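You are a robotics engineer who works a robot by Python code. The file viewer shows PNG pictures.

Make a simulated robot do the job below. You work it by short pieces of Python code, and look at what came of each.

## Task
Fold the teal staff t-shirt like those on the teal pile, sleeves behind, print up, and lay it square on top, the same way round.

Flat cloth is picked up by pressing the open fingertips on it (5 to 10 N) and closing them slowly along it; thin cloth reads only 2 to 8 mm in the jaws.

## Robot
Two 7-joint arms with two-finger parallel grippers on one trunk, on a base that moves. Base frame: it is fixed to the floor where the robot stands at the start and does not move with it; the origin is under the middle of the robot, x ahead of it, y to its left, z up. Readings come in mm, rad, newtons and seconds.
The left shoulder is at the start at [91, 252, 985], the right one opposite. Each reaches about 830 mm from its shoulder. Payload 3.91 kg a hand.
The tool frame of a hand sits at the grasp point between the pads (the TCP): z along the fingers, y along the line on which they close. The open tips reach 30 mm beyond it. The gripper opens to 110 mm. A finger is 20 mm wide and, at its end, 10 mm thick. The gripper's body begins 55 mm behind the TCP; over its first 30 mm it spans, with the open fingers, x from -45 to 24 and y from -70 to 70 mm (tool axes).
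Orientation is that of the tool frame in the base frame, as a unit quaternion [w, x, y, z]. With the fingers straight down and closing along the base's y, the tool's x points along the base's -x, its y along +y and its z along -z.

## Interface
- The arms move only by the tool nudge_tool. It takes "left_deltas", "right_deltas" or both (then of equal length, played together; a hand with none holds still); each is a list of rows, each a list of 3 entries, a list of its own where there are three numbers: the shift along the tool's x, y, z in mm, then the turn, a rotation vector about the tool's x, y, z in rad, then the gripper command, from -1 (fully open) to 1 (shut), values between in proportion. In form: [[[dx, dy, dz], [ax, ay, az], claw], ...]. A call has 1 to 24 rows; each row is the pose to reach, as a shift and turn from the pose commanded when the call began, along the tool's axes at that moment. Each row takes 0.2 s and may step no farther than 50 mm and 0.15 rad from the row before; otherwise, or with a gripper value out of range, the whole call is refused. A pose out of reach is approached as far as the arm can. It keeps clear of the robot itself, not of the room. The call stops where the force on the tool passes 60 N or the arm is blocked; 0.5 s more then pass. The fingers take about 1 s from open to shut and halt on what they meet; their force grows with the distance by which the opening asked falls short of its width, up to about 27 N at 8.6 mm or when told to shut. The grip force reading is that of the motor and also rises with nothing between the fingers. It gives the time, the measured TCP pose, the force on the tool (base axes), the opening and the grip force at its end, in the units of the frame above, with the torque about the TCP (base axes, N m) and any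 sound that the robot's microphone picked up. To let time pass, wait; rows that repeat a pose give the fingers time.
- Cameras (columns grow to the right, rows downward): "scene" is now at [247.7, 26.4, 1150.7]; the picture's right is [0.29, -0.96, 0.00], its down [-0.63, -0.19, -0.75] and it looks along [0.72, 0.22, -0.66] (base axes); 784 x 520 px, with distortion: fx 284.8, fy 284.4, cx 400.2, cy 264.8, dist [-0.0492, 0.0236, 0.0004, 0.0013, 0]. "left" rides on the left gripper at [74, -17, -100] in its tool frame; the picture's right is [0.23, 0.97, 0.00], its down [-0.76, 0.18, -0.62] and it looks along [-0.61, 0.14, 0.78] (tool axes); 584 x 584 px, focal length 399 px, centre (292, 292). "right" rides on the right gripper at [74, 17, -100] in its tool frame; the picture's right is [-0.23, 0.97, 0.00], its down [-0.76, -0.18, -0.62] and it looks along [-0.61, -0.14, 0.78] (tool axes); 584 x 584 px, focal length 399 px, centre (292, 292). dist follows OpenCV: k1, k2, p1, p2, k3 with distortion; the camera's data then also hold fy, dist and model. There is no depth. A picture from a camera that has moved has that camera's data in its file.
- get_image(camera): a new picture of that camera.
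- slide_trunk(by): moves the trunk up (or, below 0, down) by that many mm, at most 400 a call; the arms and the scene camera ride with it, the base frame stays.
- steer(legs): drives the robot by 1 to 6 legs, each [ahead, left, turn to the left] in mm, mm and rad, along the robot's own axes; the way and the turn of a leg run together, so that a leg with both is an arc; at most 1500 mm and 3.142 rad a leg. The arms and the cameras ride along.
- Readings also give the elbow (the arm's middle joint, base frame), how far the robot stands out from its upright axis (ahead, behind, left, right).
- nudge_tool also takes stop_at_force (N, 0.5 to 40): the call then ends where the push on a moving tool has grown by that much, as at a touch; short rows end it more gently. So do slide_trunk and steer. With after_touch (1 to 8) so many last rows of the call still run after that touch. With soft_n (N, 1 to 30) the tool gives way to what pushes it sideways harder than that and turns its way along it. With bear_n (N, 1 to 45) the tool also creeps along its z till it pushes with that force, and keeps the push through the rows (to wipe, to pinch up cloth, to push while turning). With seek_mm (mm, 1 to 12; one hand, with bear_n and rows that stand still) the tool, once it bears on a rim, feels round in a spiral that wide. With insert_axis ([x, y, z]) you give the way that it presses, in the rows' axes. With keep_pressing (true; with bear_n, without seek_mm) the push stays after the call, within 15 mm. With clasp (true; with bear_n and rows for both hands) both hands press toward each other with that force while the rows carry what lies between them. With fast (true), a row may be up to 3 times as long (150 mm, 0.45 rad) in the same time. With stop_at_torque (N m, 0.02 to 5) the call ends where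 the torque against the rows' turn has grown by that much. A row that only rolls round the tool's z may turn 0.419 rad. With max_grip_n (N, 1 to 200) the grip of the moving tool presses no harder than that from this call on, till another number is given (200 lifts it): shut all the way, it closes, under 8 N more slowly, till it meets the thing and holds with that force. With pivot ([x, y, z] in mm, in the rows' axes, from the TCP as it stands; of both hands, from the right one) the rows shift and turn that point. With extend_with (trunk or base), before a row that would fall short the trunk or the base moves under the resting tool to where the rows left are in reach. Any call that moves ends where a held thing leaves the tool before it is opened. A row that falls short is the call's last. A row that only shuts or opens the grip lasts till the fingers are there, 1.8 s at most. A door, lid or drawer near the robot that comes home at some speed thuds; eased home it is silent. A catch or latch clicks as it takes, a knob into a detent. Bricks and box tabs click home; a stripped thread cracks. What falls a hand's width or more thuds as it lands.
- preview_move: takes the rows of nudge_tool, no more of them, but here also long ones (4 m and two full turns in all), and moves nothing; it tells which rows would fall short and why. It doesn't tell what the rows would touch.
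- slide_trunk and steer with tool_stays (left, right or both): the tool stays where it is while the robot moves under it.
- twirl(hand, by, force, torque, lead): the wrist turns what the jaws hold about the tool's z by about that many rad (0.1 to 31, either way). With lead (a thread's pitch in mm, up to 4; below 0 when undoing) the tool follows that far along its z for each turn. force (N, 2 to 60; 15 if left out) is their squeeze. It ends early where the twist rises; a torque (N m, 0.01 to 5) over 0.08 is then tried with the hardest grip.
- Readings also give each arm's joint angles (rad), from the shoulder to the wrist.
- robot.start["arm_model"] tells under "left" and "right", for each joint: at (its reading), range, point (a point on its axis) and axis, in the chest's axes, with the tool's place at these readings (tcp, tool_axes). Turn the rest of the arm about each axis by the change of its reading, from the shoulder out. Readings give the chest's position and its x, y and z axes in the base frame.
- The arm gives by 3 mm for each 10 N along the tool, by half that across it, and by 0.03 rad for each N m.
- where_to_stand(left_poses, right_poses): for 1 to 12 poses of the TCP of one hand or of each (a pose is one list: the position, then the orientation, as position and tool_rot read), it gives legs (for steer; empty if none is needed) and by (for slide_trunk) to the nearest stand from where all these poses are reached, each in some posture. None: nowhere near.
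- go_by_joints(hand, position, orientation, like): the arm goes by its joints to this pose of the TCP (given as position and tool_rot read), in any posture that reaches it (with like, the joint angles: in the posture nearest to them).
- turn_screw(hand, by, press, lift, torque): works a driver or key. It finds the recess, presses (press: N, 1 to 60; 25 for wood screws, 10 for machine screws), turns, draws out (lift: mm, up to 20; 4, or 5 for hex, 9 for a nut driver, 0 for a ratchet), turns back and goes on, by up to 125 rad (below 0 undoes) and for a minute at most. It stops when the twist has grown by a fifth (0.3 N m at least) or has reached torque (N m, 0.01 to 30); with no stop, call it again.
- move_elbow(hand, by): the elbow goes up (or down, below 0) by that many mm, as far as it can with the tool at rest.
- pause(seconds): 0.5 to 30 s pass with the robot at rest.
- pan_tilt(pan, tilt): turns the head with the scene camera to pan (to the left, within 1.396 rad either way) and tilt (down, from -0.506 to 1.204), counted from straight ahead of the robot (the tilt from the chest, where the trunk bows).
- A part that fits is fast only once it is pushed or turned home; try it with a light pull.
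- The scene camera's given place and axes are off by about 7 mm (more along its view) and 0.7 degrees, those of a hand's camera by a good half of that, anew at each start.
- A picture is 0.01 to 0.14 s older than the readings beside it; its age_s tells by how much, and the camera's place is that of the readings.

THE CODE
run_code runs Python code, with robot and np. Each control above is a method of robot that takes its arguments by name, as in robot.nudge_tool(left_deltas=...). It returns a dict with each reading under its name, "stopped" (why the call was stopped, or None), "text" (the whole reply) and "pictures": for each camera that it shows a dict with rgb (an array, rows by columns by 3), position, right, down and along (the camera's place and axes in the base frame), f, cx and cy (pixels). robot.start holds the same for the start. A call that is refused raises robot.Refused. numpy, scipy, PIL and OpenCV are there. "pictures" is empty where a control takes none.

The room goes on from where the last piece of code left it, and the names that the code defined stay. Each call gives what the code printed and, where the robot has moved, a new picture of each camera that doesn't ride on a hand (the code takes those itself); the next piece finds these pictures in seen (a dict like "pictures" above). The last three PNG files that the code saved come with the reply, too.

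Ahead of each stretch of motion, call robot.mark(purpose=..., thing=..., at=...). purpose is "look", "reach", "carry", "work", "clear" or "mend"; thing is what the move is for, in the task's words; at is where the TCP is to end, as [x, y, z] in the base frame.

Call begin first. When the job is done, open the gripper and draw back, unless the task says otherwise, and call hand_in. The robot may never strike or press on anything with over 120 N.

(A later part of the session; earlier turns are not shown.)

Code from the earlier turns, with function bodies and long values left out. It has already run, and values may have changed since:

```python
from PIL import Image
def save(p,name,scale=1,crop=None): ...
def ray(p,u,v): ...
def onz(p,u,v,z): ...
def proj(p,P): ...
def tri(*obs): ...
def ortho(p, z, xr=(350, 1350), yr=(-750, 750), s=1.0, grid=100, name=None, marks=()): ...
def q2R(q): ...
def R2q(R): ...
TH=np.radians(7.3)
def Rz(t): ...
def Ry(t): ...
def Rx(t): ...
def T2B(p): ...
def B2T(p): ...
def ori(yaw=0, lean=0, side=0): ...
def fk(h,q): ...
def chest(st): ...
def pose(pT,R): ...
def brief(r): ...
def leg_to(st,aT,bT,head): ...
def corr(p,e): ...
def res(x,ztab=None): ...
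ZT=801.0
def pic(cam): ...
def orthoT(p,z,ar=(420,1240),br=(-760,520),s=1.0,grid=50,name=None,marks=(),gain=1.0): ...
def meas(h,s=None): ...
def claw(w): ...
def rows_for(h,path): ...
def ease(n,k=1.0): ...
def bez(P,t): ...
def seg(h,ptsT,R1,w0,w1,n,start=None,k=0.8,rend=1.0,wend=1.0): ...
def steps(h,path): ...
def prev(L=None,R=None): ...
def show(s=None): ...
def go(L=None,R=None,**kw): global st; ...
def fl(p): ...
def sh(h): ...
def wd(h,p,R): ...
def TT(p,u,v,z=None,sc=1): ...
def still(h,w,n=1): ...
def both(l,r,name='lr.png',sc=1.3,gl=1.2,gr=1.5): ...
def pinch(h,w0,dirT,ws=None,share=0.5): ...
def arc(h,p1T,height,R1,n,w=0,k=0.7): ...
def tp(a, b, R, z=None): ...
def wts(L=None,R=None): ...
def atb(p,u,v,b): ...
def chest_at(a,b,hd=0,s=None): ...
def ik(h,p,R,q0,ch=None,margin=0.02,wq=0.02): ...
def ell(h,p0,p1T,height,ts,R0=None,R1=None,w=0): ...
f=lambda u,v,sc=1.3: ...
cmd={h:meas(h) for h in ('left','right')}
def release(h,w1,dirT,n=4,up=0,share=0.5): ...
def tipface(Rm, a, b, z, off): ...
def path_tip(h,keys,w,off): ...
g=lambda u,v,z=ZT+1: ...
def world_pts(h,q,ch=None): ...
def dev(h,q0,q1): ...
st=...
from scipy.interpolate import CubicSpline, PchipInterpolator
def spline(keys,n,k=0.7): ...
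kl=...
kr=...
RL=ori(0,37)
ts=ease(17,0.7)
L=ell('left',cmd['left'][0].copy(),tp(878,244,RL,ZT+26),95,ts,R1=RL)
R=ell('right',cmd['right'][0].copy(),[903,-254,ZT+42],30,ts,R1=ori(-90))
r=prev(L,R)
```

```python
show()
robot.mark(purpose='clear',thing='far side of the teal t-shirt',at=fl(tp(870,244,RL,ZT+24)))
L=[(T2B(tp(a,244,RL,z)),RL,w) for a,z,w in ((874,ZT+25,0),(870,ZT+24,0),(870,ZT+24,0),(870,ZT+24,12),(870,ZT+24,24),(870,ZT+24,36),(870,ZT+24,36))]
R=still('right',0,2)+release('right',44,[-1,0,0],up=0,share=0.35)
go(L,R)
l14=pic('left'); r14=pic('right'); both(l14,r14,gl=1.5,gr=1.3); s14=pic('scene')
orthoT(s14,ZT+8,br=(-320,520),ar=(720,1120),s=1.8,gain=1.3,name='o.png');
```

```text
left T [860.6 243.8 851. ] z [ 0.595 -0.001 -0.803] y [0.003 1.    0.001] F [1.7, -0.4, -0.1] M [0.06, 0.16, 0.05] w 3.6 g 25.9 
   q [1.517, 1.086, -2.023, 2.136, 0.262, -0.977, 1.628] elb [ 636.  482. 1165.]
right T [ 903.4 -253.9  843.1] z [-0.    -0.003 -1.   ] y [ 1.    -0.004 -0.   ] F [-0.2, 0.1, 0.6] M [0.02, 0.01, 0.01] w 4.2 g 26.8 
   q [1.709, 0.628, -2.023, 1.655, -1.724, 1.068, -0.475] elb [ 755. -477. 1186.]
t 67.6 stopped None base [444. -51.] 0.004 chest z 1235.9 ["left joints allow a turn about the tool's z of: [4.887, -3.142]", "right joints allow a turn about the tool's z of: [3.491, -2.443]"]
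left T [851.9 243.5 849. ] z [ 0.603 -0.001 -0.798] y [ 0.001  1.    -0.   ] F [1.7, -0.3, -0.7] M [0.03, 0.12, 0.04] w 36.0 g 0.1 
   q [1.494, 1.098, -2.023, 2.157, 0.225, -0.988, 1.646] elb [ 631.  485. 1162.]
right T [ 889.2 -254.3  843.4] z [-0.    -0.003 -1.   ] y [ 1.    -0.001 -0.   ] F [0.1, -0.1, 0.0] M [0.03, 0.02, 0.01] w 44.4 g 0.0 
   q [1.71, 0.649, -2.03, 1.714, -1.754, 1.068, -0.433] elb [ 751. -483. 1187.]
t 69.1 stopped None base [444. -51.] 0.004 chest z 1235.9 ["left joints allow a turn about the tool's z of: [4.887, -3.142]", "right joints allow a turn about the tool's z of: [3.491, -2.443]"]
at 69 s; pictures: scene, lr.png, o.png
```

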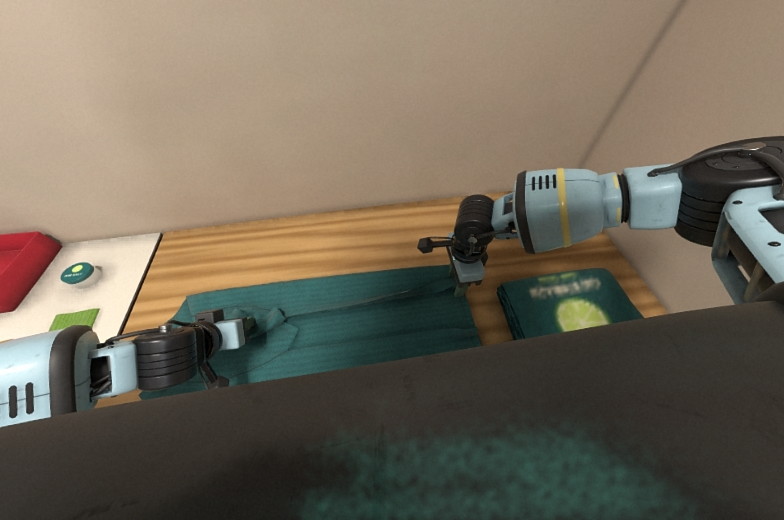

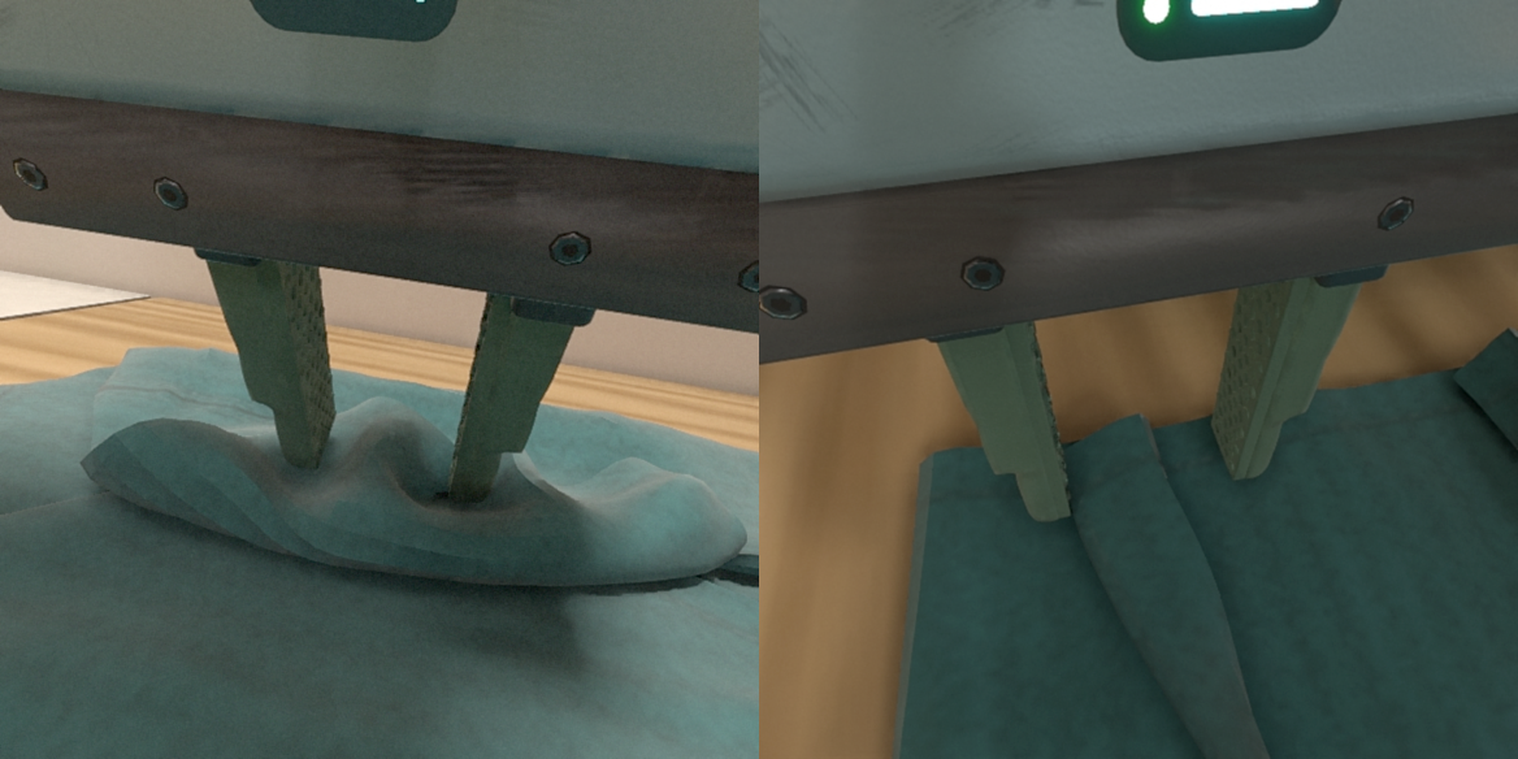

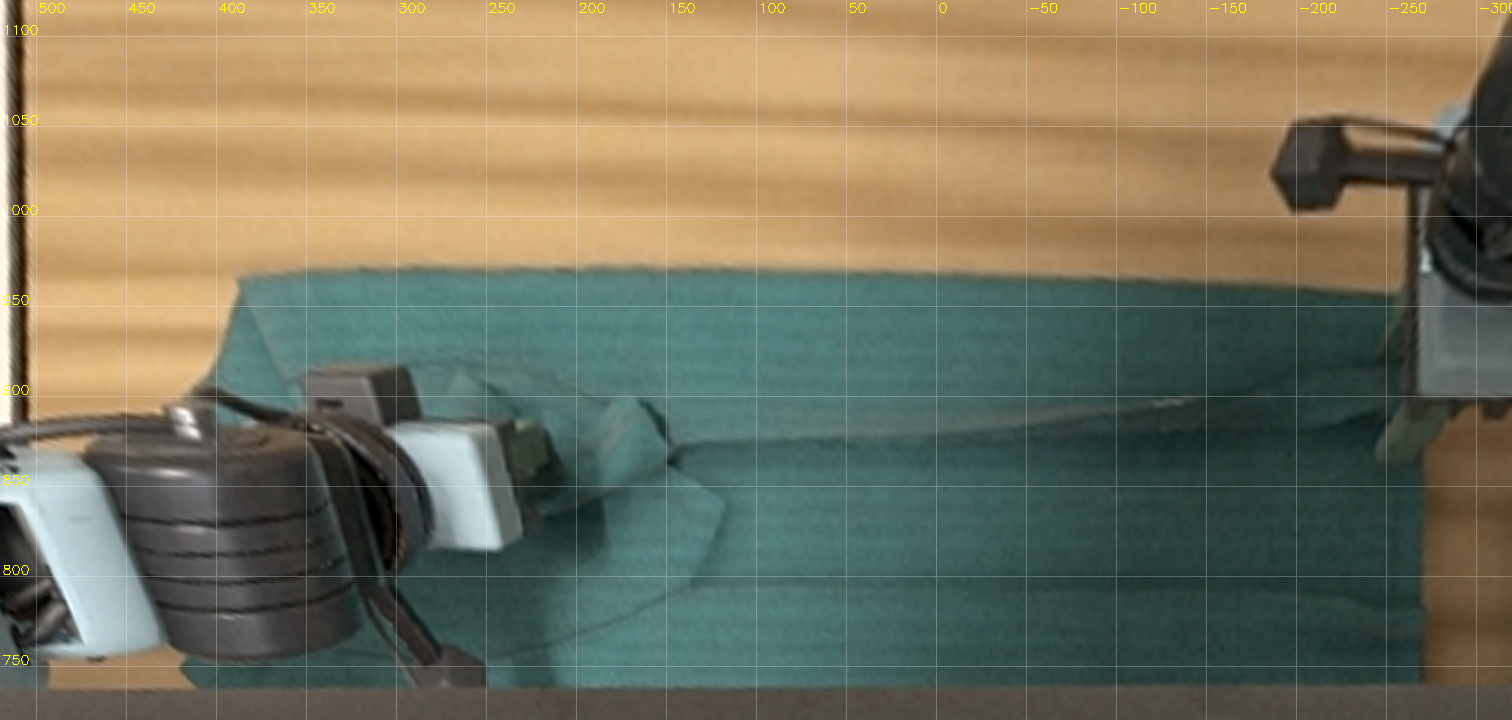

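```python
kl=[(864,23,36),(852,21.5,34),(837,20.5,31),(821,20,28),(805,19.5,25),(789,19,22),(774,19.5,19),(760,21,16),(748,26,13),(740,38,10),(736,56,8)]
L=[(T2B(tp(a,246,ori(0,l),ZT+z)),ori(0,l),36) for a,z,l in kl]
keysR=[(a,-254,z,ori(-90,0,-s)) for a,z,s in zip([915,910,902,892,881,870,859,849,841,835,832],[810,808.5,808.3,808.3,808.3,808.3,808.3,809,813,823,838],[2,5,8,11,13,15,15,15,14,12,10])]
R=path_tip('right',keysR,44,27)
print([B2T(p).round() for p,_,_ in R][::3])
r=prev(L,R)
if 'short' not in r['text']:
    robot.mark(purpose='work',thing='smooth the folded far side of the teal t-shirt',at=[float(v) for v in L[-1][0]])
    go(L,R)
    l14=pic('left'); r14=pic('right'); both(l14,r14,gl=1.3,gr=1.3); s14=pic('scene')
    orthoT(s14,ZT+8,br=(-320,520),ar=(720,1120),s=1.8,gain=1.3,name='o.png');
```

```text
[array([ 889., -254.,  841.]), array([ 871., -254.,  843.]), array([ 841., -254.,  844.]), array([ 815., -254.,  858.])]
L (np.float64(18.4), 0.052)
R (np.float64(14.9), 0.052)
every row is in reach
left T [731.8 245.8 887.2] z [ 0.134 -0.001 -0.991] y [ 0.001  1.    -0.   ] F [0.1, 0.8, -0.2] M [-0.12, 0.02, -0.01] w 36.0 g 0.1 
   q [1.71, 1.237, -2.093, 2.405, 0.918, -1.159, 1.326] elb [ 599.  506. 1202.]
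right T [ 810.8 -253.8  872. ] z [-0.171 -0.004 -0.985] y [ 0.985 -0.003 -0.171] F [0.0, 0.2, 0.3] M [-0.02, -0.01, 0.0] w 44.4 g 0.0 
   q [1.758, 0.73, -2.042, 1.934, -1.637, 1.175, -0.367] elb [ 737. -505. 1201.]
t 71.8 stopped None base [444. -51.] 0.004 chest z 1236.3 ["left joints allow a turn about the tool's z of: [4.363, -1.745]", "right joints allow a turn about the tool's z of: [3.316, -2.618]"]
at 72 s; pictures: scene, lr.png, o.png
```

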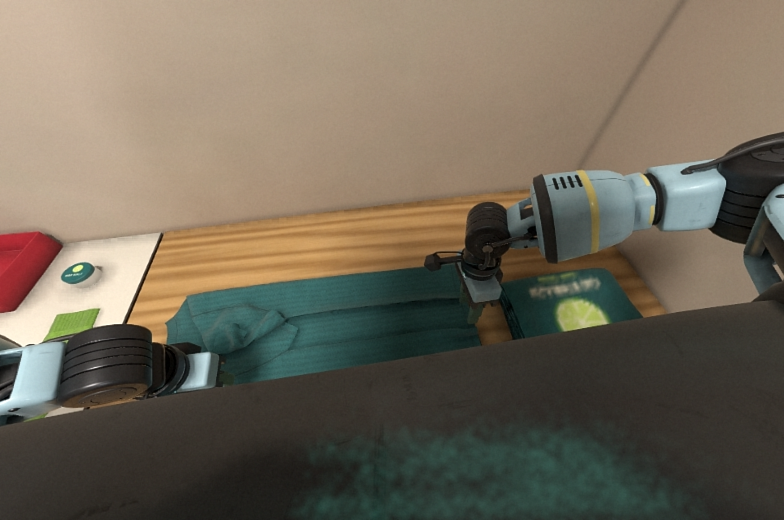

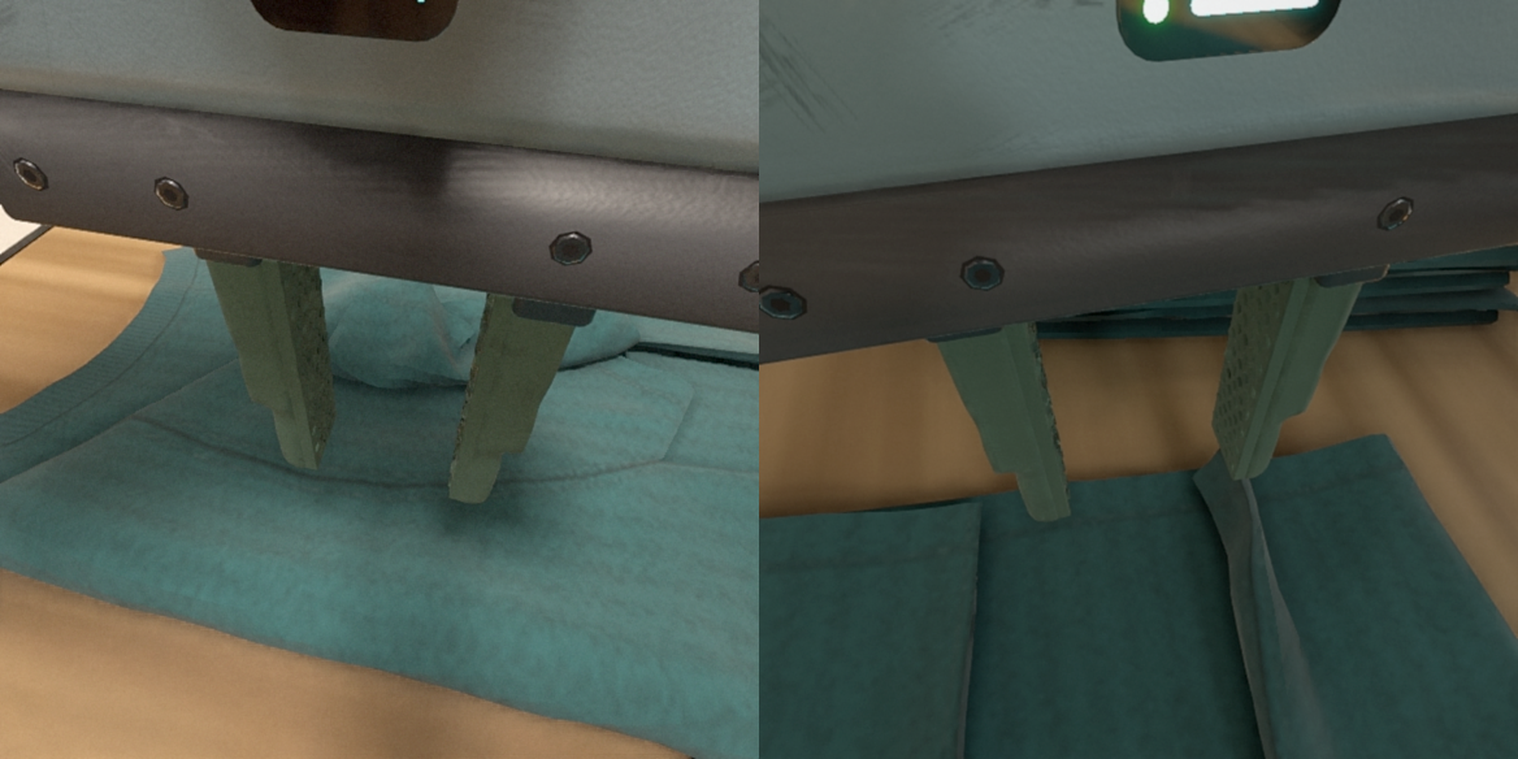

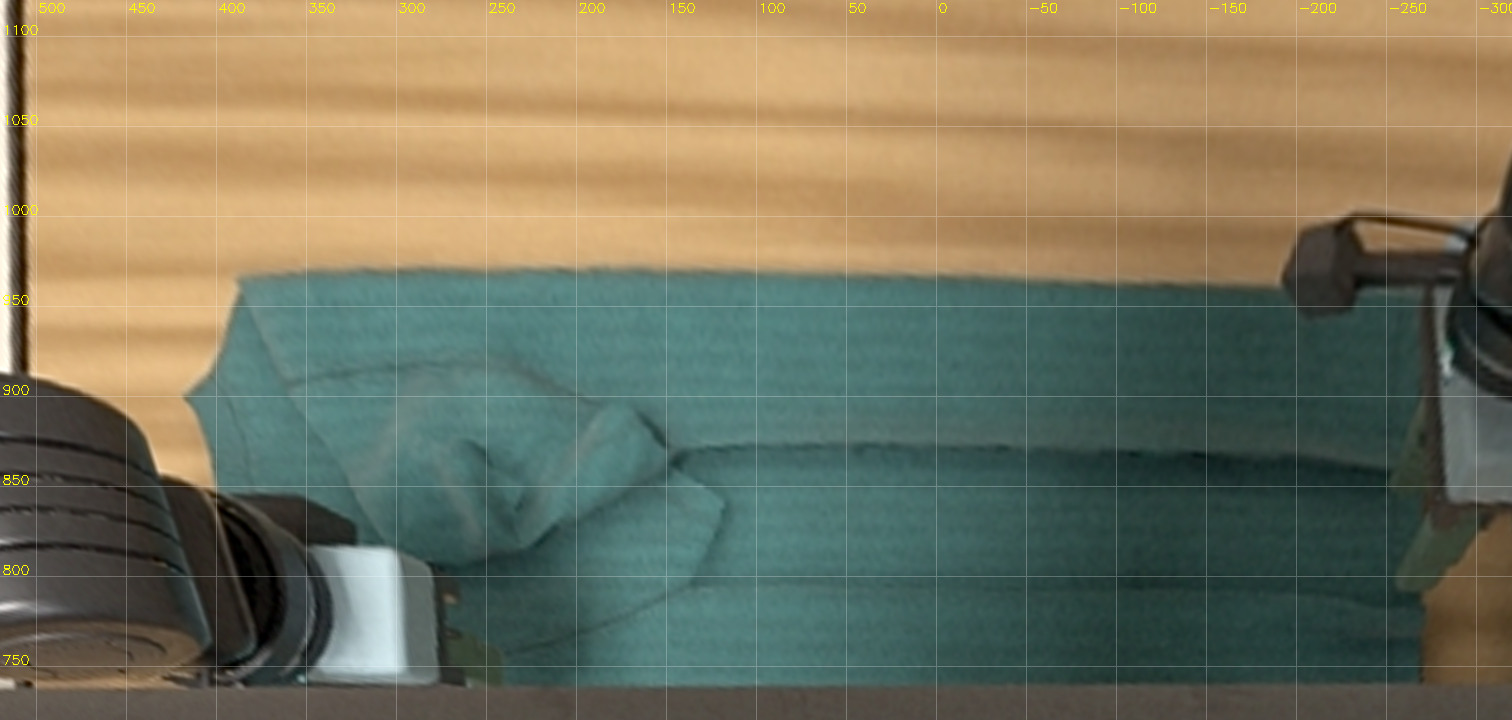

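```python
def gam(p,g): return np.clip(255*(p['rgb']/255.)**(1/g),0,255).astype(np.uint8)
def avgpic(cam,n=6):
    ps=[pic(cam) for i in range(n)]; q=dict(ps[0]); q['rgb']=np.mean([p['rgb'].astype(float) for p in ps],0).round().astype(np.uint8); return q
s14=avgpic('scene')
im=s14['rgb'][285:375,185:315].astype(float); im=np.clip((im-im.min())*255/(150-im.min()),0,255).astype(np.uint8)
save(im,'s.png',10)
save(gam(l14,1.2)[::-1,::-1],'l.png',4,crop=(180,180,584,380))
print('near fold',TT(l14,*f(0,570),z=ZT+3),TT(l14,*f(350,668),z=ZT+3),TT(l14,*f(690,748),z=ZT+3))
print('hem near',TT(r14,*f(1387-759,436),z=ZT+3),TT(r14,*f(1517-759,648),z=ZT+3))
```

```text
near fold [693.6 368.1 804. ] [691.9 244.9 804. ] [694.3 147.3 804. ]
hem near [ 682.2 -277.7  804. ] [ 684.2 -192.1  804. ]
at 72 s; pictures: s.png, l.png
```

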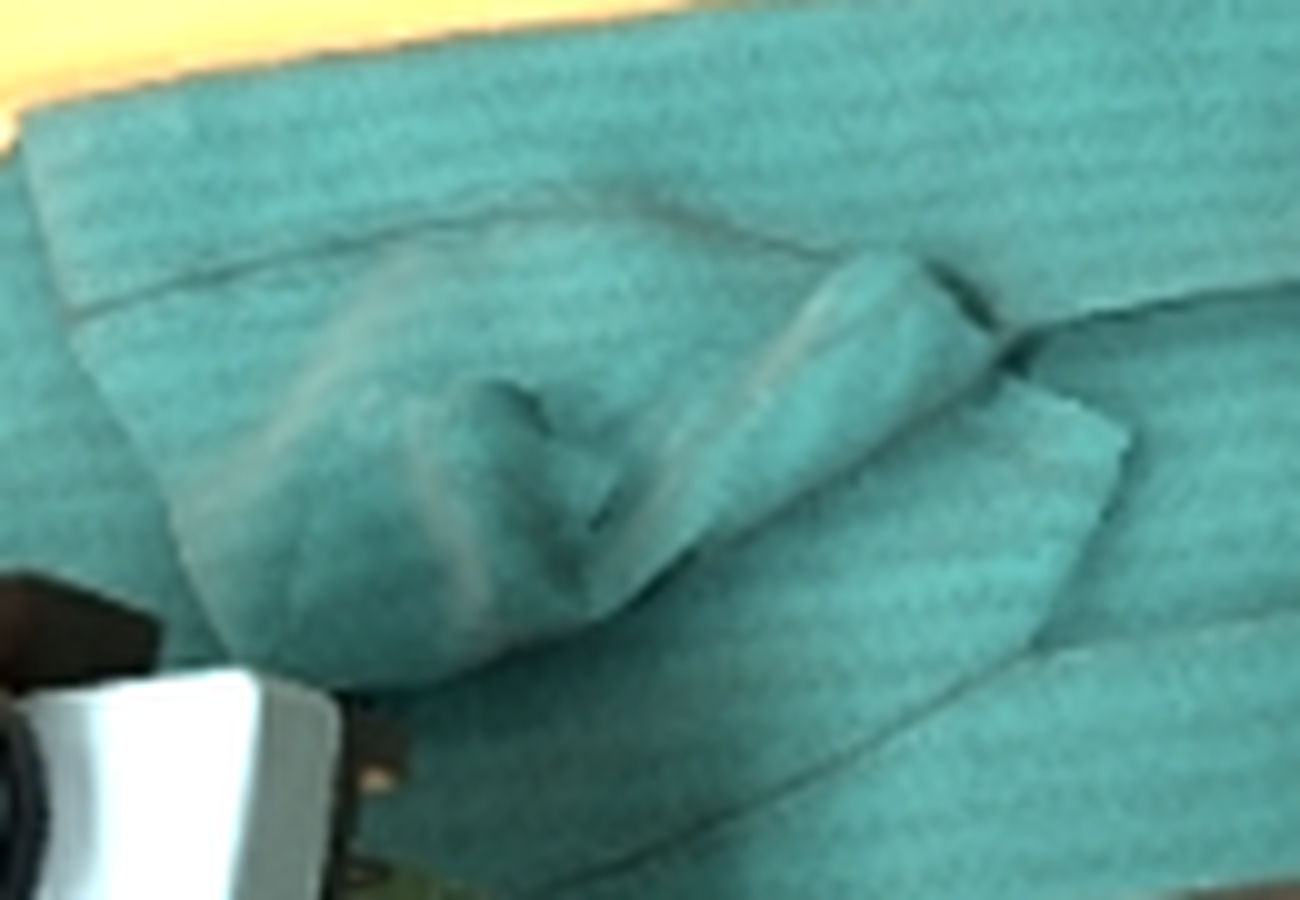

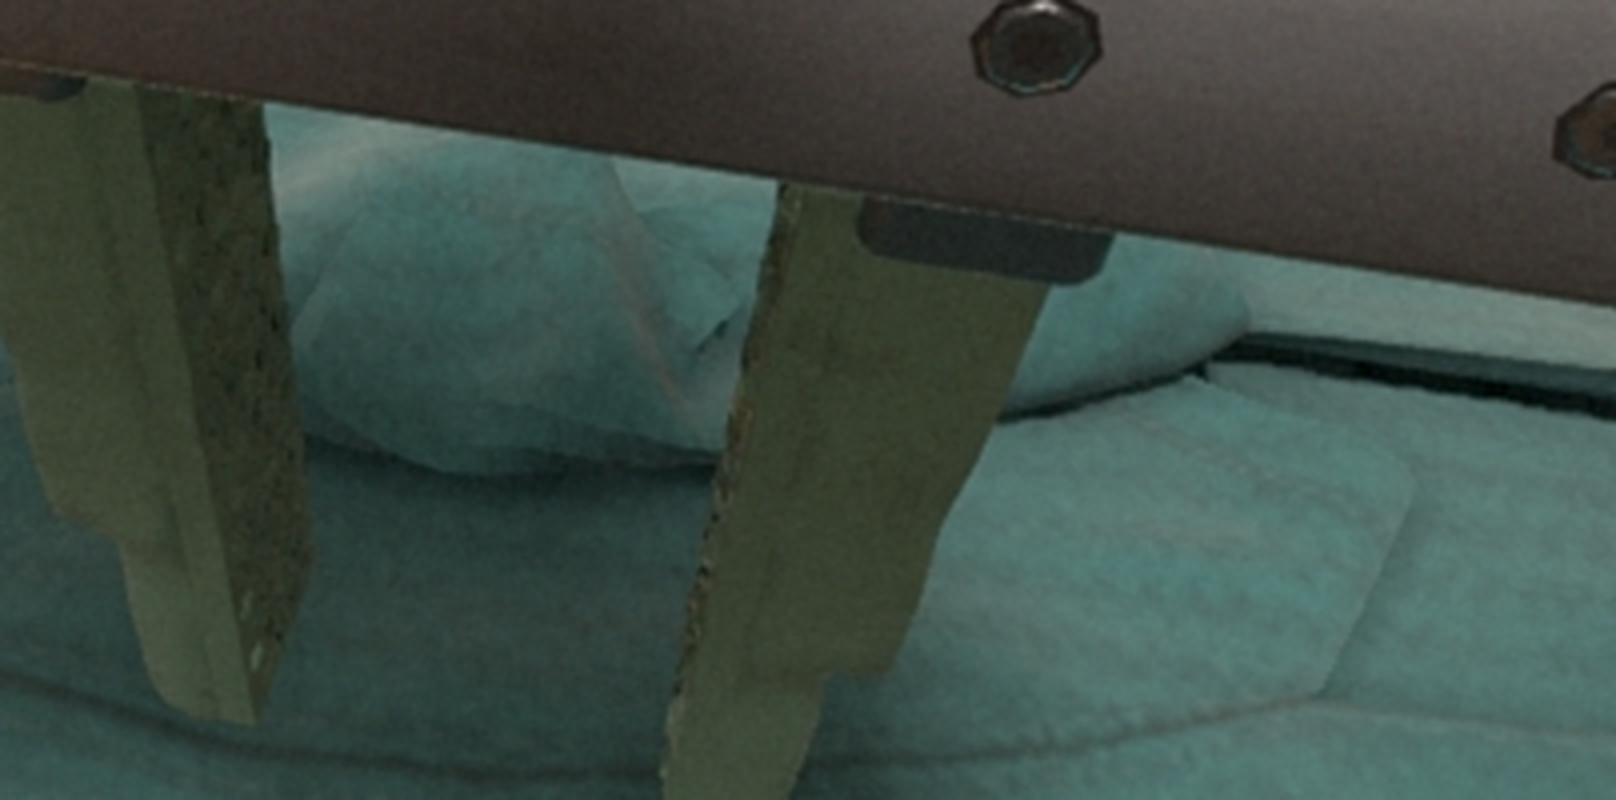

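```python
def T3(a,b): 
    X,e=tri(a,b); X=B2T(X); return (X-[0,0,ZT]).round(1),e
S=lambda u,v:(s14,185+u/10,285+v/10)
Lf=lambda u,v:(l14,584-(180+u/4),584-(180+v/4))
print('crease',T3(S(600,520),Lf(712,338)))
print('near sleeve inner',T3(S(1130,437),Lf(1415,470)))
print('armpit N',T3(S(1030,650),Lf(1322,697)))
print('armpit F',T3(S(1010,340),Lf(1245,335)))
print('ridge low',T3(S(480,610),Lf(680,400)))
print('ridge mid',T3(S(425,450),Lf(610,175)))
print('pocket',T3(S(545,430),Lf(650,215)))
for z in (10,20,30): print(z,[TT(*S(u,v),z=ZT+z)[:2] for u,v in ((490,380),(420,400),(545,425),(880,255),(380,690),(600,620),(180,500))])
```

```text
crease (array([833.1, 226.7,  18.6]), [1.2, 1.2])
near sleeve inner (array([842. , 118.6,   7. ]), [2.4, 2.4])
armpit N (array([796.9, 138.2,   3.5]), [1.4, 1.4])
armpit F (array([865. , 143.2,  12.2]), [0.3, 0.3])
ridge low (array([804.1, 233.6,  36.7]), [4.8, 4.8])
ridge mid (array([839.7, 248.5,  43.9]), [3.0, 3.0])
pocket (array([853.2, 239.3,  24.6]), [1.7, 1.7])
10 [array([873.7, 259.4]), array([871.1, 274.3]), array([860.7, 245.3]), array([891.9, 174.9]), array([804.8, 270.8]), array([813.4, 226.7]), array([854.8, 322.7])]
20 [array([868.4, 253.9]), array([865.8, 268.5]), array([855.7, 240.1]), array([886.3, 170.8]), array([800.7, 265.1]), array([809.1, 221.7]), array([849.8, 316.2])]
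30 [array([863.1, 248.4]), array([860.6, 262.8]), array([850.6, 234.8]), array([880.7, 166.8]), array([796.5, 259.4]), array([804.8, 216.8]), array([844.8, 309.6])]
at 72 s; pictures: none, as the robot has not moved
```

```python
k1=[(736,246,56,8),(790,249,72,0),(860,252,70,-10),(893,254,45,-16),(890,254,19,-18)]
L=[(T2B(tp(a,b,ori(0,l),ZT+z)),ori(0,l),max(12,36-4*i)) for i,(a,b,z,l) in enumerate(spline(k1,9,0.6))]
k2=[(880,254,18),(865,254,17),(848,254,16.5),(830,254,16),(812,254,16),(795,254,16),(779,254,16),(764,254,16),(750,254,16),(738,254,17),(728,254,22),(722,252,36),(720,248,56)]
L+=[(T2B(tp(a,b,ori(0,-18),ZT+z)),ori(0,-18),12) for a,b,z in k2]
r=prev(L)
if 'short' not in r['text']:
    robot.mark(purpose='mend',thing='curled far sleeve of the teal t-shirt',at=[float(v) for v in L[-1][0]])
    go(L)
    l15=pic('left'); save(gam(l15,1.2)[::-1,::-1],'l.png',1.5); s15=avgpic('scene',4)
    orthoT(s15,ZT+8,br=(-320,520),ar=(720,1120),s=1.8,gain=1.3,name='o.png');
```

```text
L (np.float64(46.7), 0.106)
every row is in reach
left T [729.5 247.6 886.6] z [-0.307  0.    -0.952] y [ 0.004  1.    -0.001] F [-1.0, 0.5, 0.1] M [-0.07, -0.13, 0.01] w 12.0 g 0.2 
   q [1.761, 1.089, -2.063, 2.138, 1.524, -1.286, 1.019] elb [ 645.  483. 1206.]
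right T [ 810.7 -254.2  872.1] z [-0.171 -0.004 -0.985] y [ 0.985 -0.003 -0.171] F [0.0, 0.1, 0.3] M [0.0, 0.0, 0.0] w 44.4 g 0.1 
   q [1.759, 0.731, -2.04, 1.936, -1.637, 1.176, -0.368] elb [ 736. -505. 1201.]
t 76.6 stopped None base [444. -51.] 0.004 chest z 1235.9 ["left joints allow a turn about the tool's z of: [4.014, -1.92]"]
at 77 s; pictures: scene, l.png, o.png
```

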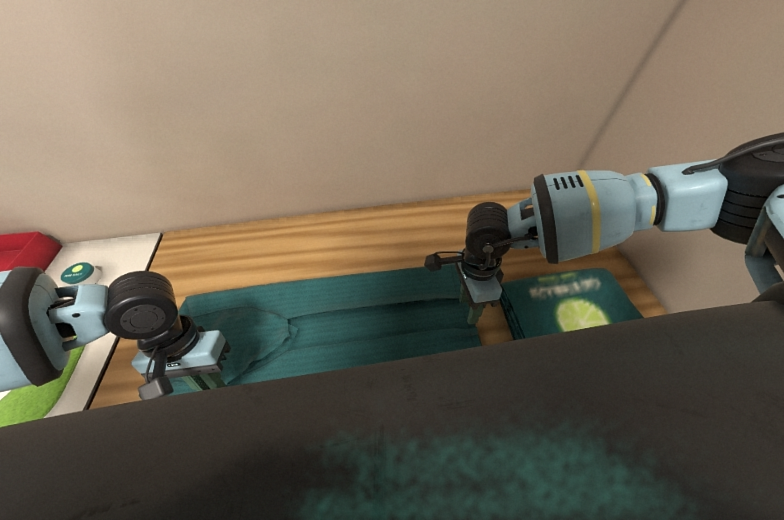

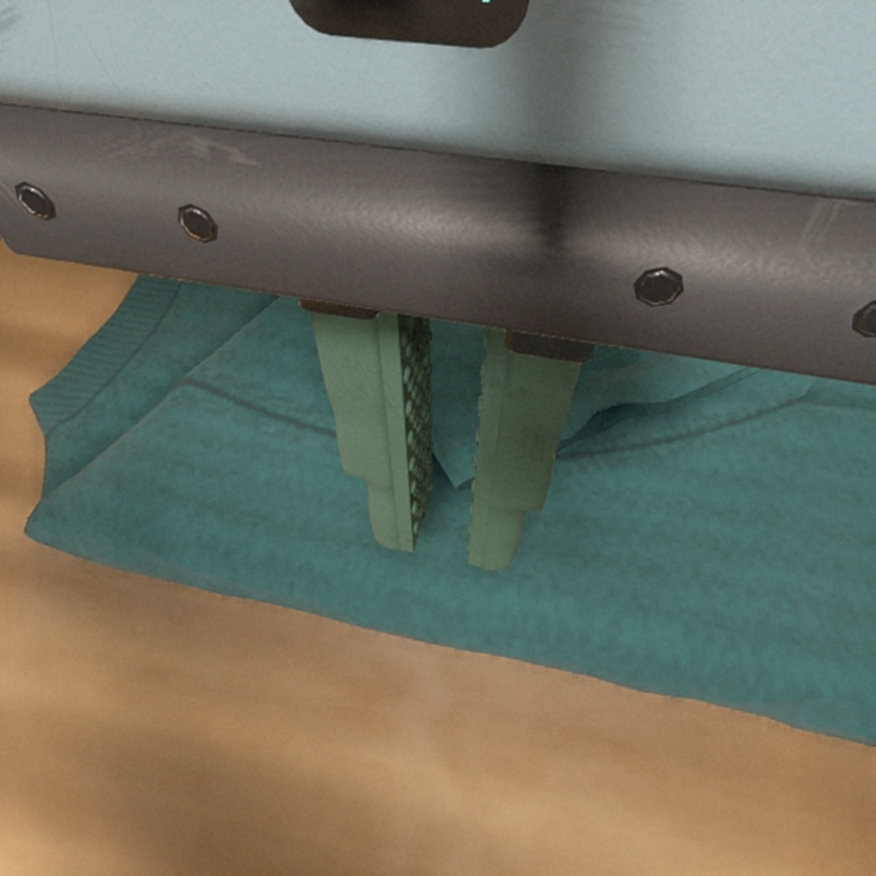

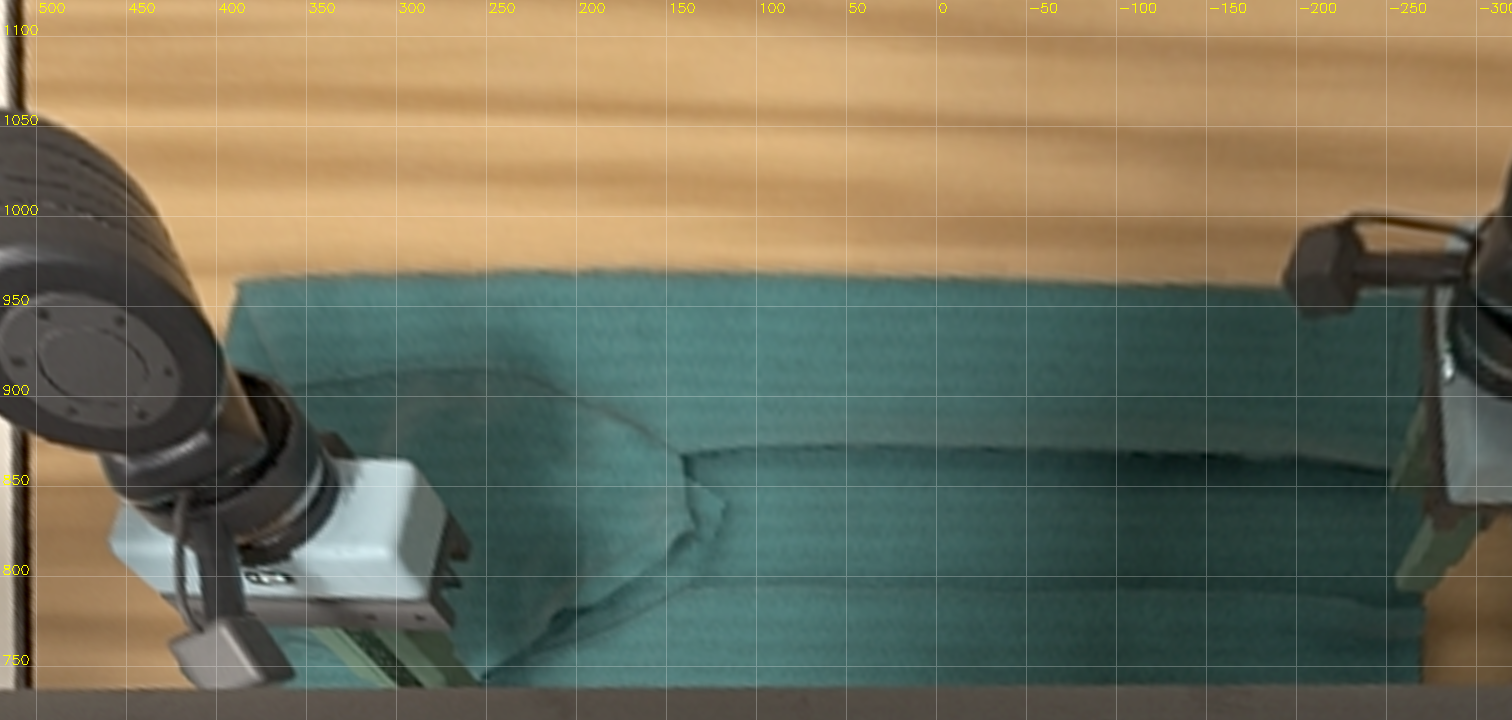

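```python
def segd(p1,p2,q1,q2):
    t=np.linspace(0,1,15)[:,None]; A=p1+(p2-p1)*t; B=q1+(q2-q1)*t
    return np.linalg.norm(A[:,None]-B[None],axis=2).min()
def chk(base,pl,Rl,pr,Rr,ql,qr,verbose=True):
    ch=chest_at(*base)
    a=ik('left',T2B(pl),Rl,ql,ch); b=ik('right',T2B(pr),Rr,qr,ch)
    A=[a[3][1],a[3][3],a[3][5],np.array(pl,float)]; B=[b[3][1],b[3][3],b[3][5],np.array(pr,float)]
    d=min(segd(A[i],A[i+1],B[j],B[j+1]) for i in range(3) for j in range(3))
    if verbose: print(base,'L',a[0].round(2),round(a[1]),'elb',a[3][3].round(),round(np.linalg.norm(A[2]-A[0])),'| R',b[0].round(2),round(b[1]),'elb',b[3][3].round(),round(np.linalg.norm(B[2]-B[0])),'gap',round(d))
    return a[0],b[0]
ql=np.array(st['left_joint angles']); qr=np.array(st['right_joint angles'])
B1=(385,-130,30); B2=(385,220,30)
ql,qr=chk(B1,[727,-242,831],ori(0),[912,-242,831],ori(-180),ql,qr)
ql,qr=chk(B1,[729,-120,1000],ori(0),[914,-120,1000],ori(-180),ql,qr)
ql,qr=chk(B2,[738,348,850],ori(0),[922,348,850],ori(-180),ql,qr)
ql,qr=chk(B2,[738,420,850],ori(0),[922,420,850],ori(-180),ql,qr)
Rp=ori(-90,22)
ql,qr=chk(B2,tp(730,365,Rp),Rp,tp(930,365,Rp),Rp,ql,qr)
Rp=ori(-90,-10)
ql,qr=chk(B2,tp(730,150,Rp,1200),Rp,tp(930,150,Rp,1200),Rp,ql,qr)
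```

```text
(385, -130, 30) L [ 1.04 -0.38 -1.57  1.28  0.78 -1.49  1.11] 31 elb [ 542.   75. 1021.] 550 | R [ 1.62  1.08 -1.97  1.82 -1.83  1.04  1.35] 0 elb [ 827. -491. 1183.] 442 gap 185
(385, -130, 30) L [ 1.32 -0.29 -1.28  1.55  1.05 -1.95  1.14] 0 elb [ 584.  134. 1090.] 499 | R [ 1.91  0.86 -1.81  1.83 -1.56  1.39  1.49] 0 elb [ 858. -419. 1245.] 438 gap 182
(385, 220, 30) L [ 1.18  0.04 -1.41  1.53  0.92 -1.65  0.89] 0 elb [ 525.  571. 1034.] 504 | R [ 1.62  0.43 -1.86  1.3  -1.66  1.17  1.44] 0 elb [ 857.   72. 1161.] 545 gap 180
(385, 220, 30) L [ 1.2   0.2  -1.37  1.58  0.96 -1.62  0.78] 0 elb [ 501.  618. 1042.] 494 | R [ 1.59  0.19 -1.82  0.99 -1.6   1.21  1.35] 0 elb [ 831.  146. 1149.] 592 gap 176
(385, 220, 30) L [ 1.16  0.26 -1.4   1.54  1.24 -1.29 -0.9 ] 0 elb [ 484.  631. 1034.] 501 | R [ 1.54 -0.01 -1.92  0.61 -1.6   1.5  -0.36] 0 elb [ 794.  200. 1129.] 628 gap 179
(385, 220, 30) L [ 2.53 -0.38 -1.57  1.32  2.19 -1.51 -0.43] 30 elb [ 554.  432. 1425.] 543 | R [ 2.15  1.1  -1.42  1.79 -1.26  1.8  -0.28] 0 elb [ 820. -148. 1292.] 447 gap 200
at 77 s; pictures: none, as the robot has not moved
```

```python
q0l=np.array(st['left_joint angles']); q0r=np.array(st['right_joint angles'])
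for B in ((444,-51,0),(420,-120,0),(420,-160,10),(400,-200,15),(400,-240,20),(385,-260,30)):
    ql,qr=chk(B,[727,-242,831],ori(0),[912,-242,831],ori(-180),q0l,q0r)
    ql,qr=chk(B,[729,-130,990],ori(0),[914,-130,990],ori(-180),ql,qr)
print()
for B in ((444,200,0),(420,200,10),(400,220,15),(400,220,20),(400,250,25),(385,250,30),(370,260,40)):
    ql,qr=chk(B,[738,348,850],ori(0),[922,348,850],ori(-180),q0l,np.array([1.62,0.43,-1.86,1.3,-1.66,1.17,1.44]))
    Rp=ori(-90,22)
    ql,qr=chk(B,tp(730,365,Rp),Rp,tp(930,365,Rp),Rp,ql,qr)
```

```text
(444, -51, 0) L [ 1.47 -0.38 -1.92  1.26  1.31 -1.28  1.74] 0 elb [ 748.   50. 1118.] 552 | R [ 1.62  0.59 -1.93  1.59 -1.76  1.11  1.07] 0 elb [ 755. -467. 1163.] 492 gap 159
(444, -51, 0) L [ 1.77 -0.01 -1.69  1.9   1.49 -1.47  1.91] 0 elb [ 803.  168. 1212.] 422 | R [ 1.87  0.4  -1.78  1.65 -1.54  1.37  1.25] 0 elb [ 789. -406. 1239.] 479 gap 169
(420, -120, 0) L [ 1.5  -0.16 -1.91  1.49  1.26 -1.28  1.75] 0 elb [ 751.   50. 1119.] 511 | R [ 1.62  0.38 -1.92  1.41 -1.7   1.12  1.09] 0 elb [ 758. -472. 1158.] 527 gap 160
(420, -120, 0) L [ 1.79  0.21 -1.7   2.04  1.48 -1.46  1.83] 0 elb [ 778.  172. 1217.] 388 | R [ 1.85  0.18 -1.77  1.4  -1.51  1.38  1.21] 0 elb [ 780. -402. 1235.] 529 gap 167
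(420, -160, 10) L [ 1.49 -0.2  -1.92  1.5   1.26 -1.28  1.63] 0 elb [ 715.   51. 1118.] 510 | R [ 1.61  0.53 -1.91  1.56 -1.77  1.13  1.27] 0 elb [ 804. -496. 1158.] 498 gap 173
(420, -160, 10) L [ 1.79  0.17 -1.7   2.    1.48 -1.46  1.66] 0 elb [ 726.  177. 1216.] 398 | R [ 1.84  0.31 -1.75  1.51 -1.54  1.4   1.37] 0 elb [ 824. -421. 1232.] 507 gap 177
(400, -200, 15) L [ 1.51 -0.18 -1.92  1.48  1.28 -1.26  1.5 ] 0 elb [ 677.   45. 1123.] 513 | R [ 1.62  0.53 -1.92  1.5  -1.73  1.12  1.31] 0 elb [ 812. -499. 1160.] 509 gap 175
(400, -200, 15) L [ 1.81  0.2  -1.72  1.94  1.51 -1.44  1.48] 0 elb [ 672.  170. 1223.] 412 | R [ 1.85  0.3  -1.76  1.42 -1.52  1.39  1.37] 0 elb [ 825. -421. 1234.] 525 gap 177
(400, -240, 20) L [ 1.52 -0.14 -1.93  1.52  1.27 -1.26  1.42] 0 elb [ 655.   40. 1125.] 505 | R [ 1.61  0.54 -1.91  1.52 -1.74  1.12  1.4 ] 0 elb [ 836. -507. 1159.] 505 gap 179
(400, -240, 20) L [ 1.82  0.22 -1.72  1.93  1.51 -1.43  1.36] 0 elb [ 635.  161. 1225.] 415 | R [ 1.84  0.31 -1.75  1.4  -1.52  1.4   1.44] 0 elb [ 844. -426. 1231.] 528 gap 180
(385, -260, 30) L [ 1.52 -0.27 -1.94  1.36  1.33 -1.24  1.21] 0 elb [ 597.   17. 1127.] 535 | R [ 1.61  0.73 -1.92  1.62 -1.77  1.1   1.49] 0 elb [ 860. -509. 1166.] 486 gap 183
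(385, -260, 30) L [ 1.82  0.07 -1.72  1.74  1.54 -1.43  1.14] 0 elb [ 575.  134. 1225.] 460 | R [ 1.85  0.51 -1.77  1.5  -1.53  1.39  1.52] 0 elb [ 867. -430. 1234.] 509 gap 183

(444, 200, 0) L [ 1.55  0.68 -1.96  2.2   1.05 -1.27  1.65] 0 elb [ 735.  638. 1146.] 344 | R [ 1.42 -0.38 -1.57  0.63 -1.92  1.35  1.05] 3 elb [ 745.   99. 1115.] 627 gap 152
(444, 200, 0) L [ 1.9   0.74 -2.55  2.2   0.86 -0.45  0.18] 0 elb [ 729.  664. 1225.] 344 | R [ 1.36 -0.38 -1.57  0.74 -2.16  1.48 -0.41] 53 elb [ 738.   99. 1099.] 619 gap 176
(420, 200, 10) L [ 1.6   0.47 -1.95  1.99  1.18 -1.23  1.45] 0 elb [ 676.  628. 1153.] 399 | R [ 1.56 -0.17 -1.82  0.79 -1.62  1.25  1.17] 0 elb [ 782.   92. 1140.] 614 gap 164
(420, 200, 10) L [ 1.67  0.69 -2.14  2.    1.3  -0.67 -0.39] 0 elb [ 633.  687. 1173.] 398 | R [ 1.41 -0.38 -1.57  0.48 -2.08  1.49 -0.48] 33 elb [ 733.  152. 1111.] 636 gap 169
(400, 220, 15) L [ 1.61  0.3  -1.93  1.83  1.26 -1.22  1.35] 0 elb [ 649.  621. 1154.] 440 | R [ 1.58  0.03 -1.82  0.96 -1.62  1.22  1.23] 0 elb [ 798.   86. 1146.] 596 gap 169
(400, 220, 15) L [ 1.58  0.55 -1.99  1.85  1.4  -0.77 -0.52] 0 elb [ 600.  688. 1149.] 433 | R [ 1.42 -0.38 -1.57  0.28 -2.05  1.49 -0.58] 19 elb [ 718.  200. 1116.] 642 gap 157
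(400, 220, 20) L [ 1.61  0.21 -1.93  1.75  1.29 -1.22  1.28] 0 elb [ 628.  614. 1153.] 457 | R [ 1.6   0.17 -1.84  1.11 -1.64  1.21  1.33] 0 elb [ 825.   77. 1151.] 576 gap 175
(400, 220, 20) L [ 1.55  0.46 -1.93  1.77  1.44 -0.84 -0.61] 0 elb [ 576.  681. 1136.] 452 | R [ 1.46 -0.36 -1.86  0.19 -1.71  1.49 -0.59] 8 elb [ 724.  223. 1116.] 643 gap 154
(400, 250, 25) L [ 1.6   0.04 -1.92  1.64  1.31 -1.24  1.24] 0 elb [ 618.  611. 1148.] 482 | R [ 1.63  0.39 -1.86  1.35 -1.68  1.18  1.44] 0 elb [ 856.   72. 1161.] 537 gap 180
(400, 250, 25) L [ 1.52  0.29 -1.91  1.68  1.45 -0.88 -0.62] 0 elb [ 570.  682. 1125.] 471 | R [ 1.56 -0.01 -1.94  0.74 -1.62  1.5  -0.32] 0 elb [ 806.  196. 1133.] 618 gap 183
(385, 250, 30) L [ 1.6  -0.08 -1.92  1.49  1.36 -1.23  1.12] 0 elb [ 586.  594. 1148.] 511 | R [ 1.63  0.51 -1.87  1.4  -1.68  1.16  1.46] 0 elb [ 862.   73. 1166.] 528 gap 181
(385, 250, 30) L [ 1.48  0.18 -1.84  1.54  1.5  -0.95 -0.76] 0 elb [ 537.  663. 1113.] 502 | R [ 1.57  0.13 -1.94  0.85 -1.61  1.48 -0.27] 0 elb [ 820.  192. 1139.] 608 gap 187
(370, 260, 40) L [ 1.57 -0.31 -1.92  1.24  1.42 -1.24  0.92] 0 elb [ 539.  560. 1143.] 557 | R [ 1.64  0.8  -1.9   1.59 -1.72  1.12  1.54] 0 elb [ 883.   74. 1177.] 492 gap 183
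(370, 260, 40) L [ 1.43 -0.07 -1.78  1.28  1.56 -1.05 -0.96] 0 elb [ 495.  624. 1099.] 550 | R [ 1.61  0.45 -1.96  1.15 -1.61  1.44 -0.13] 0 elb [ 862.  186. 1155.] 570 gap 195
at 77 s; pictures: none, as the robot has not moved
```

```python
robot.mark(purpose='reach',thing='hem of the teal t-shirt',at=fl([727,-246,ZT+30]))
leg=leg_to(st,398,-210,TH+np.radians(20)); print(leg)
st=robot.steer(legs=[leg]); show()
cmd={h:meas(h) for h in ('left','right')}
s16=avgpic('scene',4)
orthoT(s16,ZT+4,br=(-420,520),ar=(620,1120),s=1.6,gain=1.3,name='o.png');
L=seg('left',[[680,100,940],[727,-200,920],[727,-246,ZT+30+28]],ori(0),12,42,17)
R=seg('right',[[880,-262,900],[912,-246,ZT+30+28]],ori(-180),44,42,17,rend=0.9)
r=prev(L,R)
```

```text
[-73.07236781647035, -149.32224060167255, 0.34547488579445196]
left T [566.  168.2 885.7] z [-0.291 -0.105 -0.951] y [-0.338  0.941 -0.001] F [-1.0, 0.2, 0.3] M [-0.02, -0.14, 0.01] w 12.0 g 0.1 
   q [1.759, 1.087, -2.063, 2.136, 1.525, -1.286, 1.018] elb [ 406.  359. 1206.]
right T [ 814.1 -274.7  872.5] z [-0.16  -0.063 -0.985] y [ 0.926  0.336 -0.172] F [0.0, 0.1, 0.5] M [0.01, -0.01, 0.0] w 44.4 g 0.0 
   q [1.759, 0.731, -2.04, 1.936, -1.637, 1.176, -0.367] elb [ 830. -537. 1201.]
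t 78.7 stopped None base [ 400. -215.] 0.36 chest z 1235.8 []
L (np.float64(47.8), 0.04)
R (np.float64(9.1), 0.183)
every row is in reach
at 79 s; pictures: scene, o.png
```

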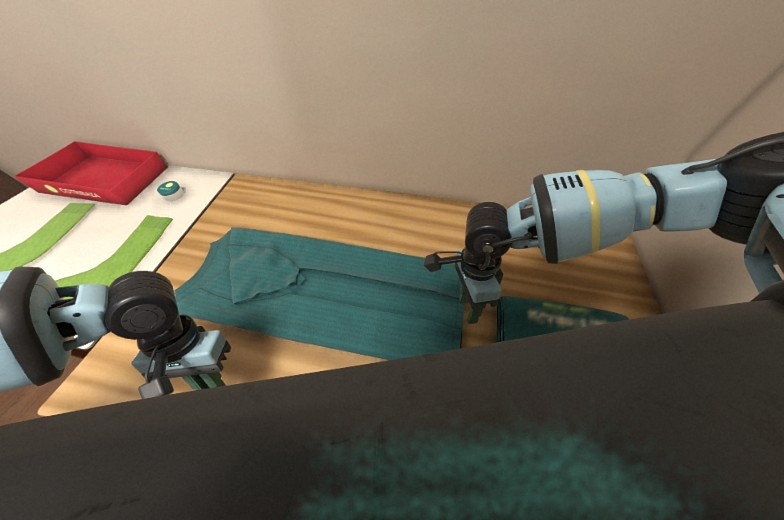

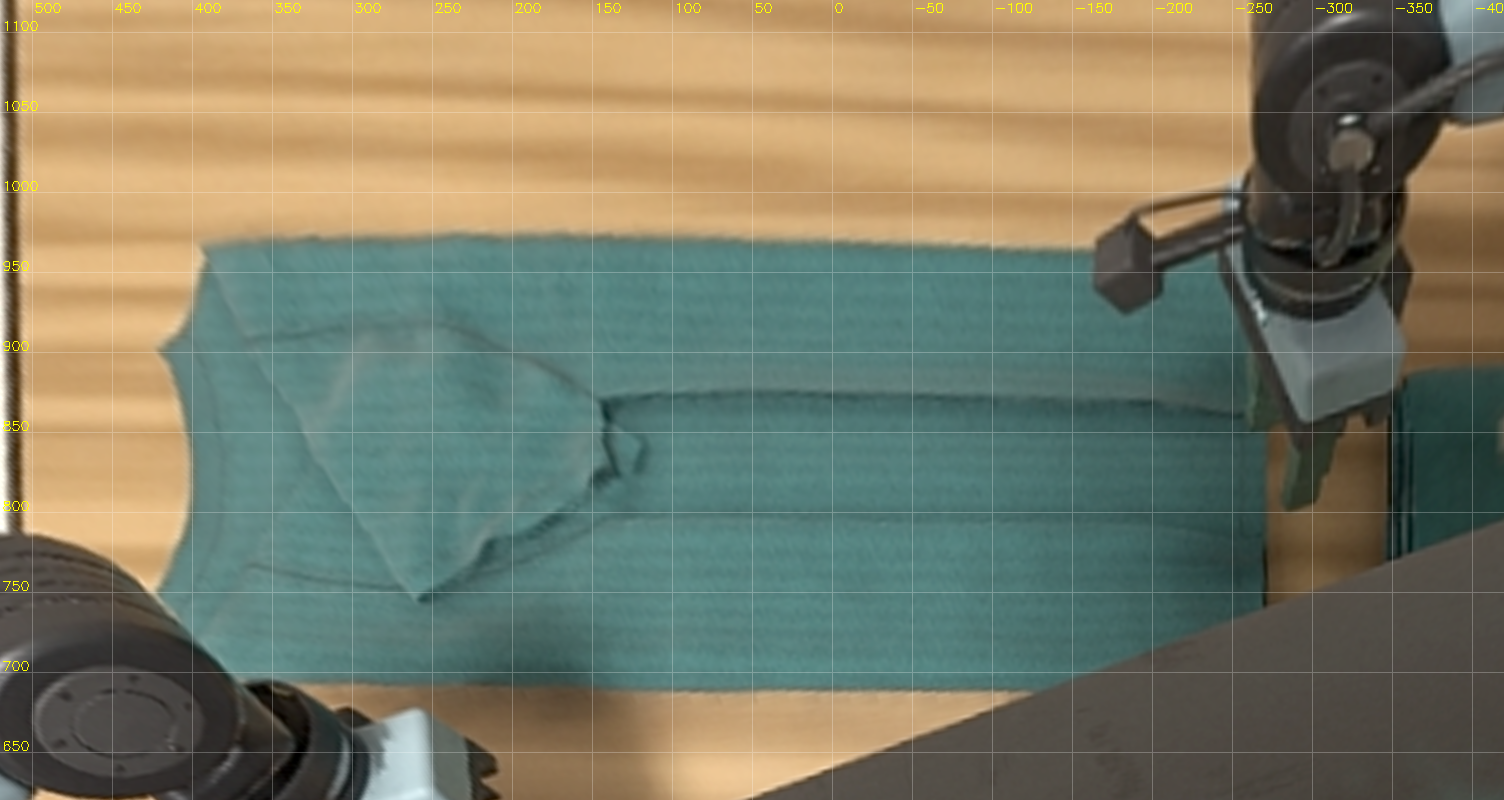

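```python
L=seg('left',[[680,100,940],[727,-200,920],[728,-246,ZT+30+30]],ori(0),12,42,19,k=0.7)
R=seg('right',[[880,-262,900],[912,-246,ZT+30+30]],ori(-180),44,42,19,k=0.7)
r=prev(L,R)
if 'short' not in r['text']:
    go(L,R)
    l17=pic('left'); r17=pic('right'); both(l17,r17,gl=1.4,gr=1.5)
    a=orthoT(l17,ZT+4,ar=(660,860),br=(-330,-160),s=4,grid=20,gain=1.5)
    b=orthoT(r17,ZT+4,ar=(780,980),br=(-330,-160),s=4,grid=20,gain=1.6)
    Image.fromarray(np.hstack([a,b])).save('o.png')
```

```text
L (np.float64(41.1), 0.034)
R (np.float64(7.9), 0.142)
every row is in reach
left T [ 727.9 -246.6  861. ] z [-0.004  0.004 -1.   ] y [-0.001  1.     0.004] F [-0.1, 0.4, 0.2] M [-0.05, -0.01, 0.0] w 40.5 g 0.1 
   q [1.606, -0.25, -1.932, 1.478, 1.382, -1.258, 1.443] elb [ 663.   36. 1152.]
right T [ 911.  -246.5  860.9] z [-0.002 -0.006 -1.   ] y [-0.003 -1.     0.006] F [-0.3, -0.1, 0.2] M [0.03, -0.02, 0.0] w 41.4 g 0.1 
   q [1.705, 0.654, -1.955, 1.651, -1.712, 1.131, 1.403] elb [ 836. -512. 1187.]
t 82.9 stopped None base [ 399. -216.] 0.36 chest z 1235.5 ["left joints allow a turn about the tool's z of: [4.363, -1.571]", "right joints allow a turn about the tool's z of: [1.571, -4.363]"]
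at 83 s; pictures: scene, lr.png, o.png
```

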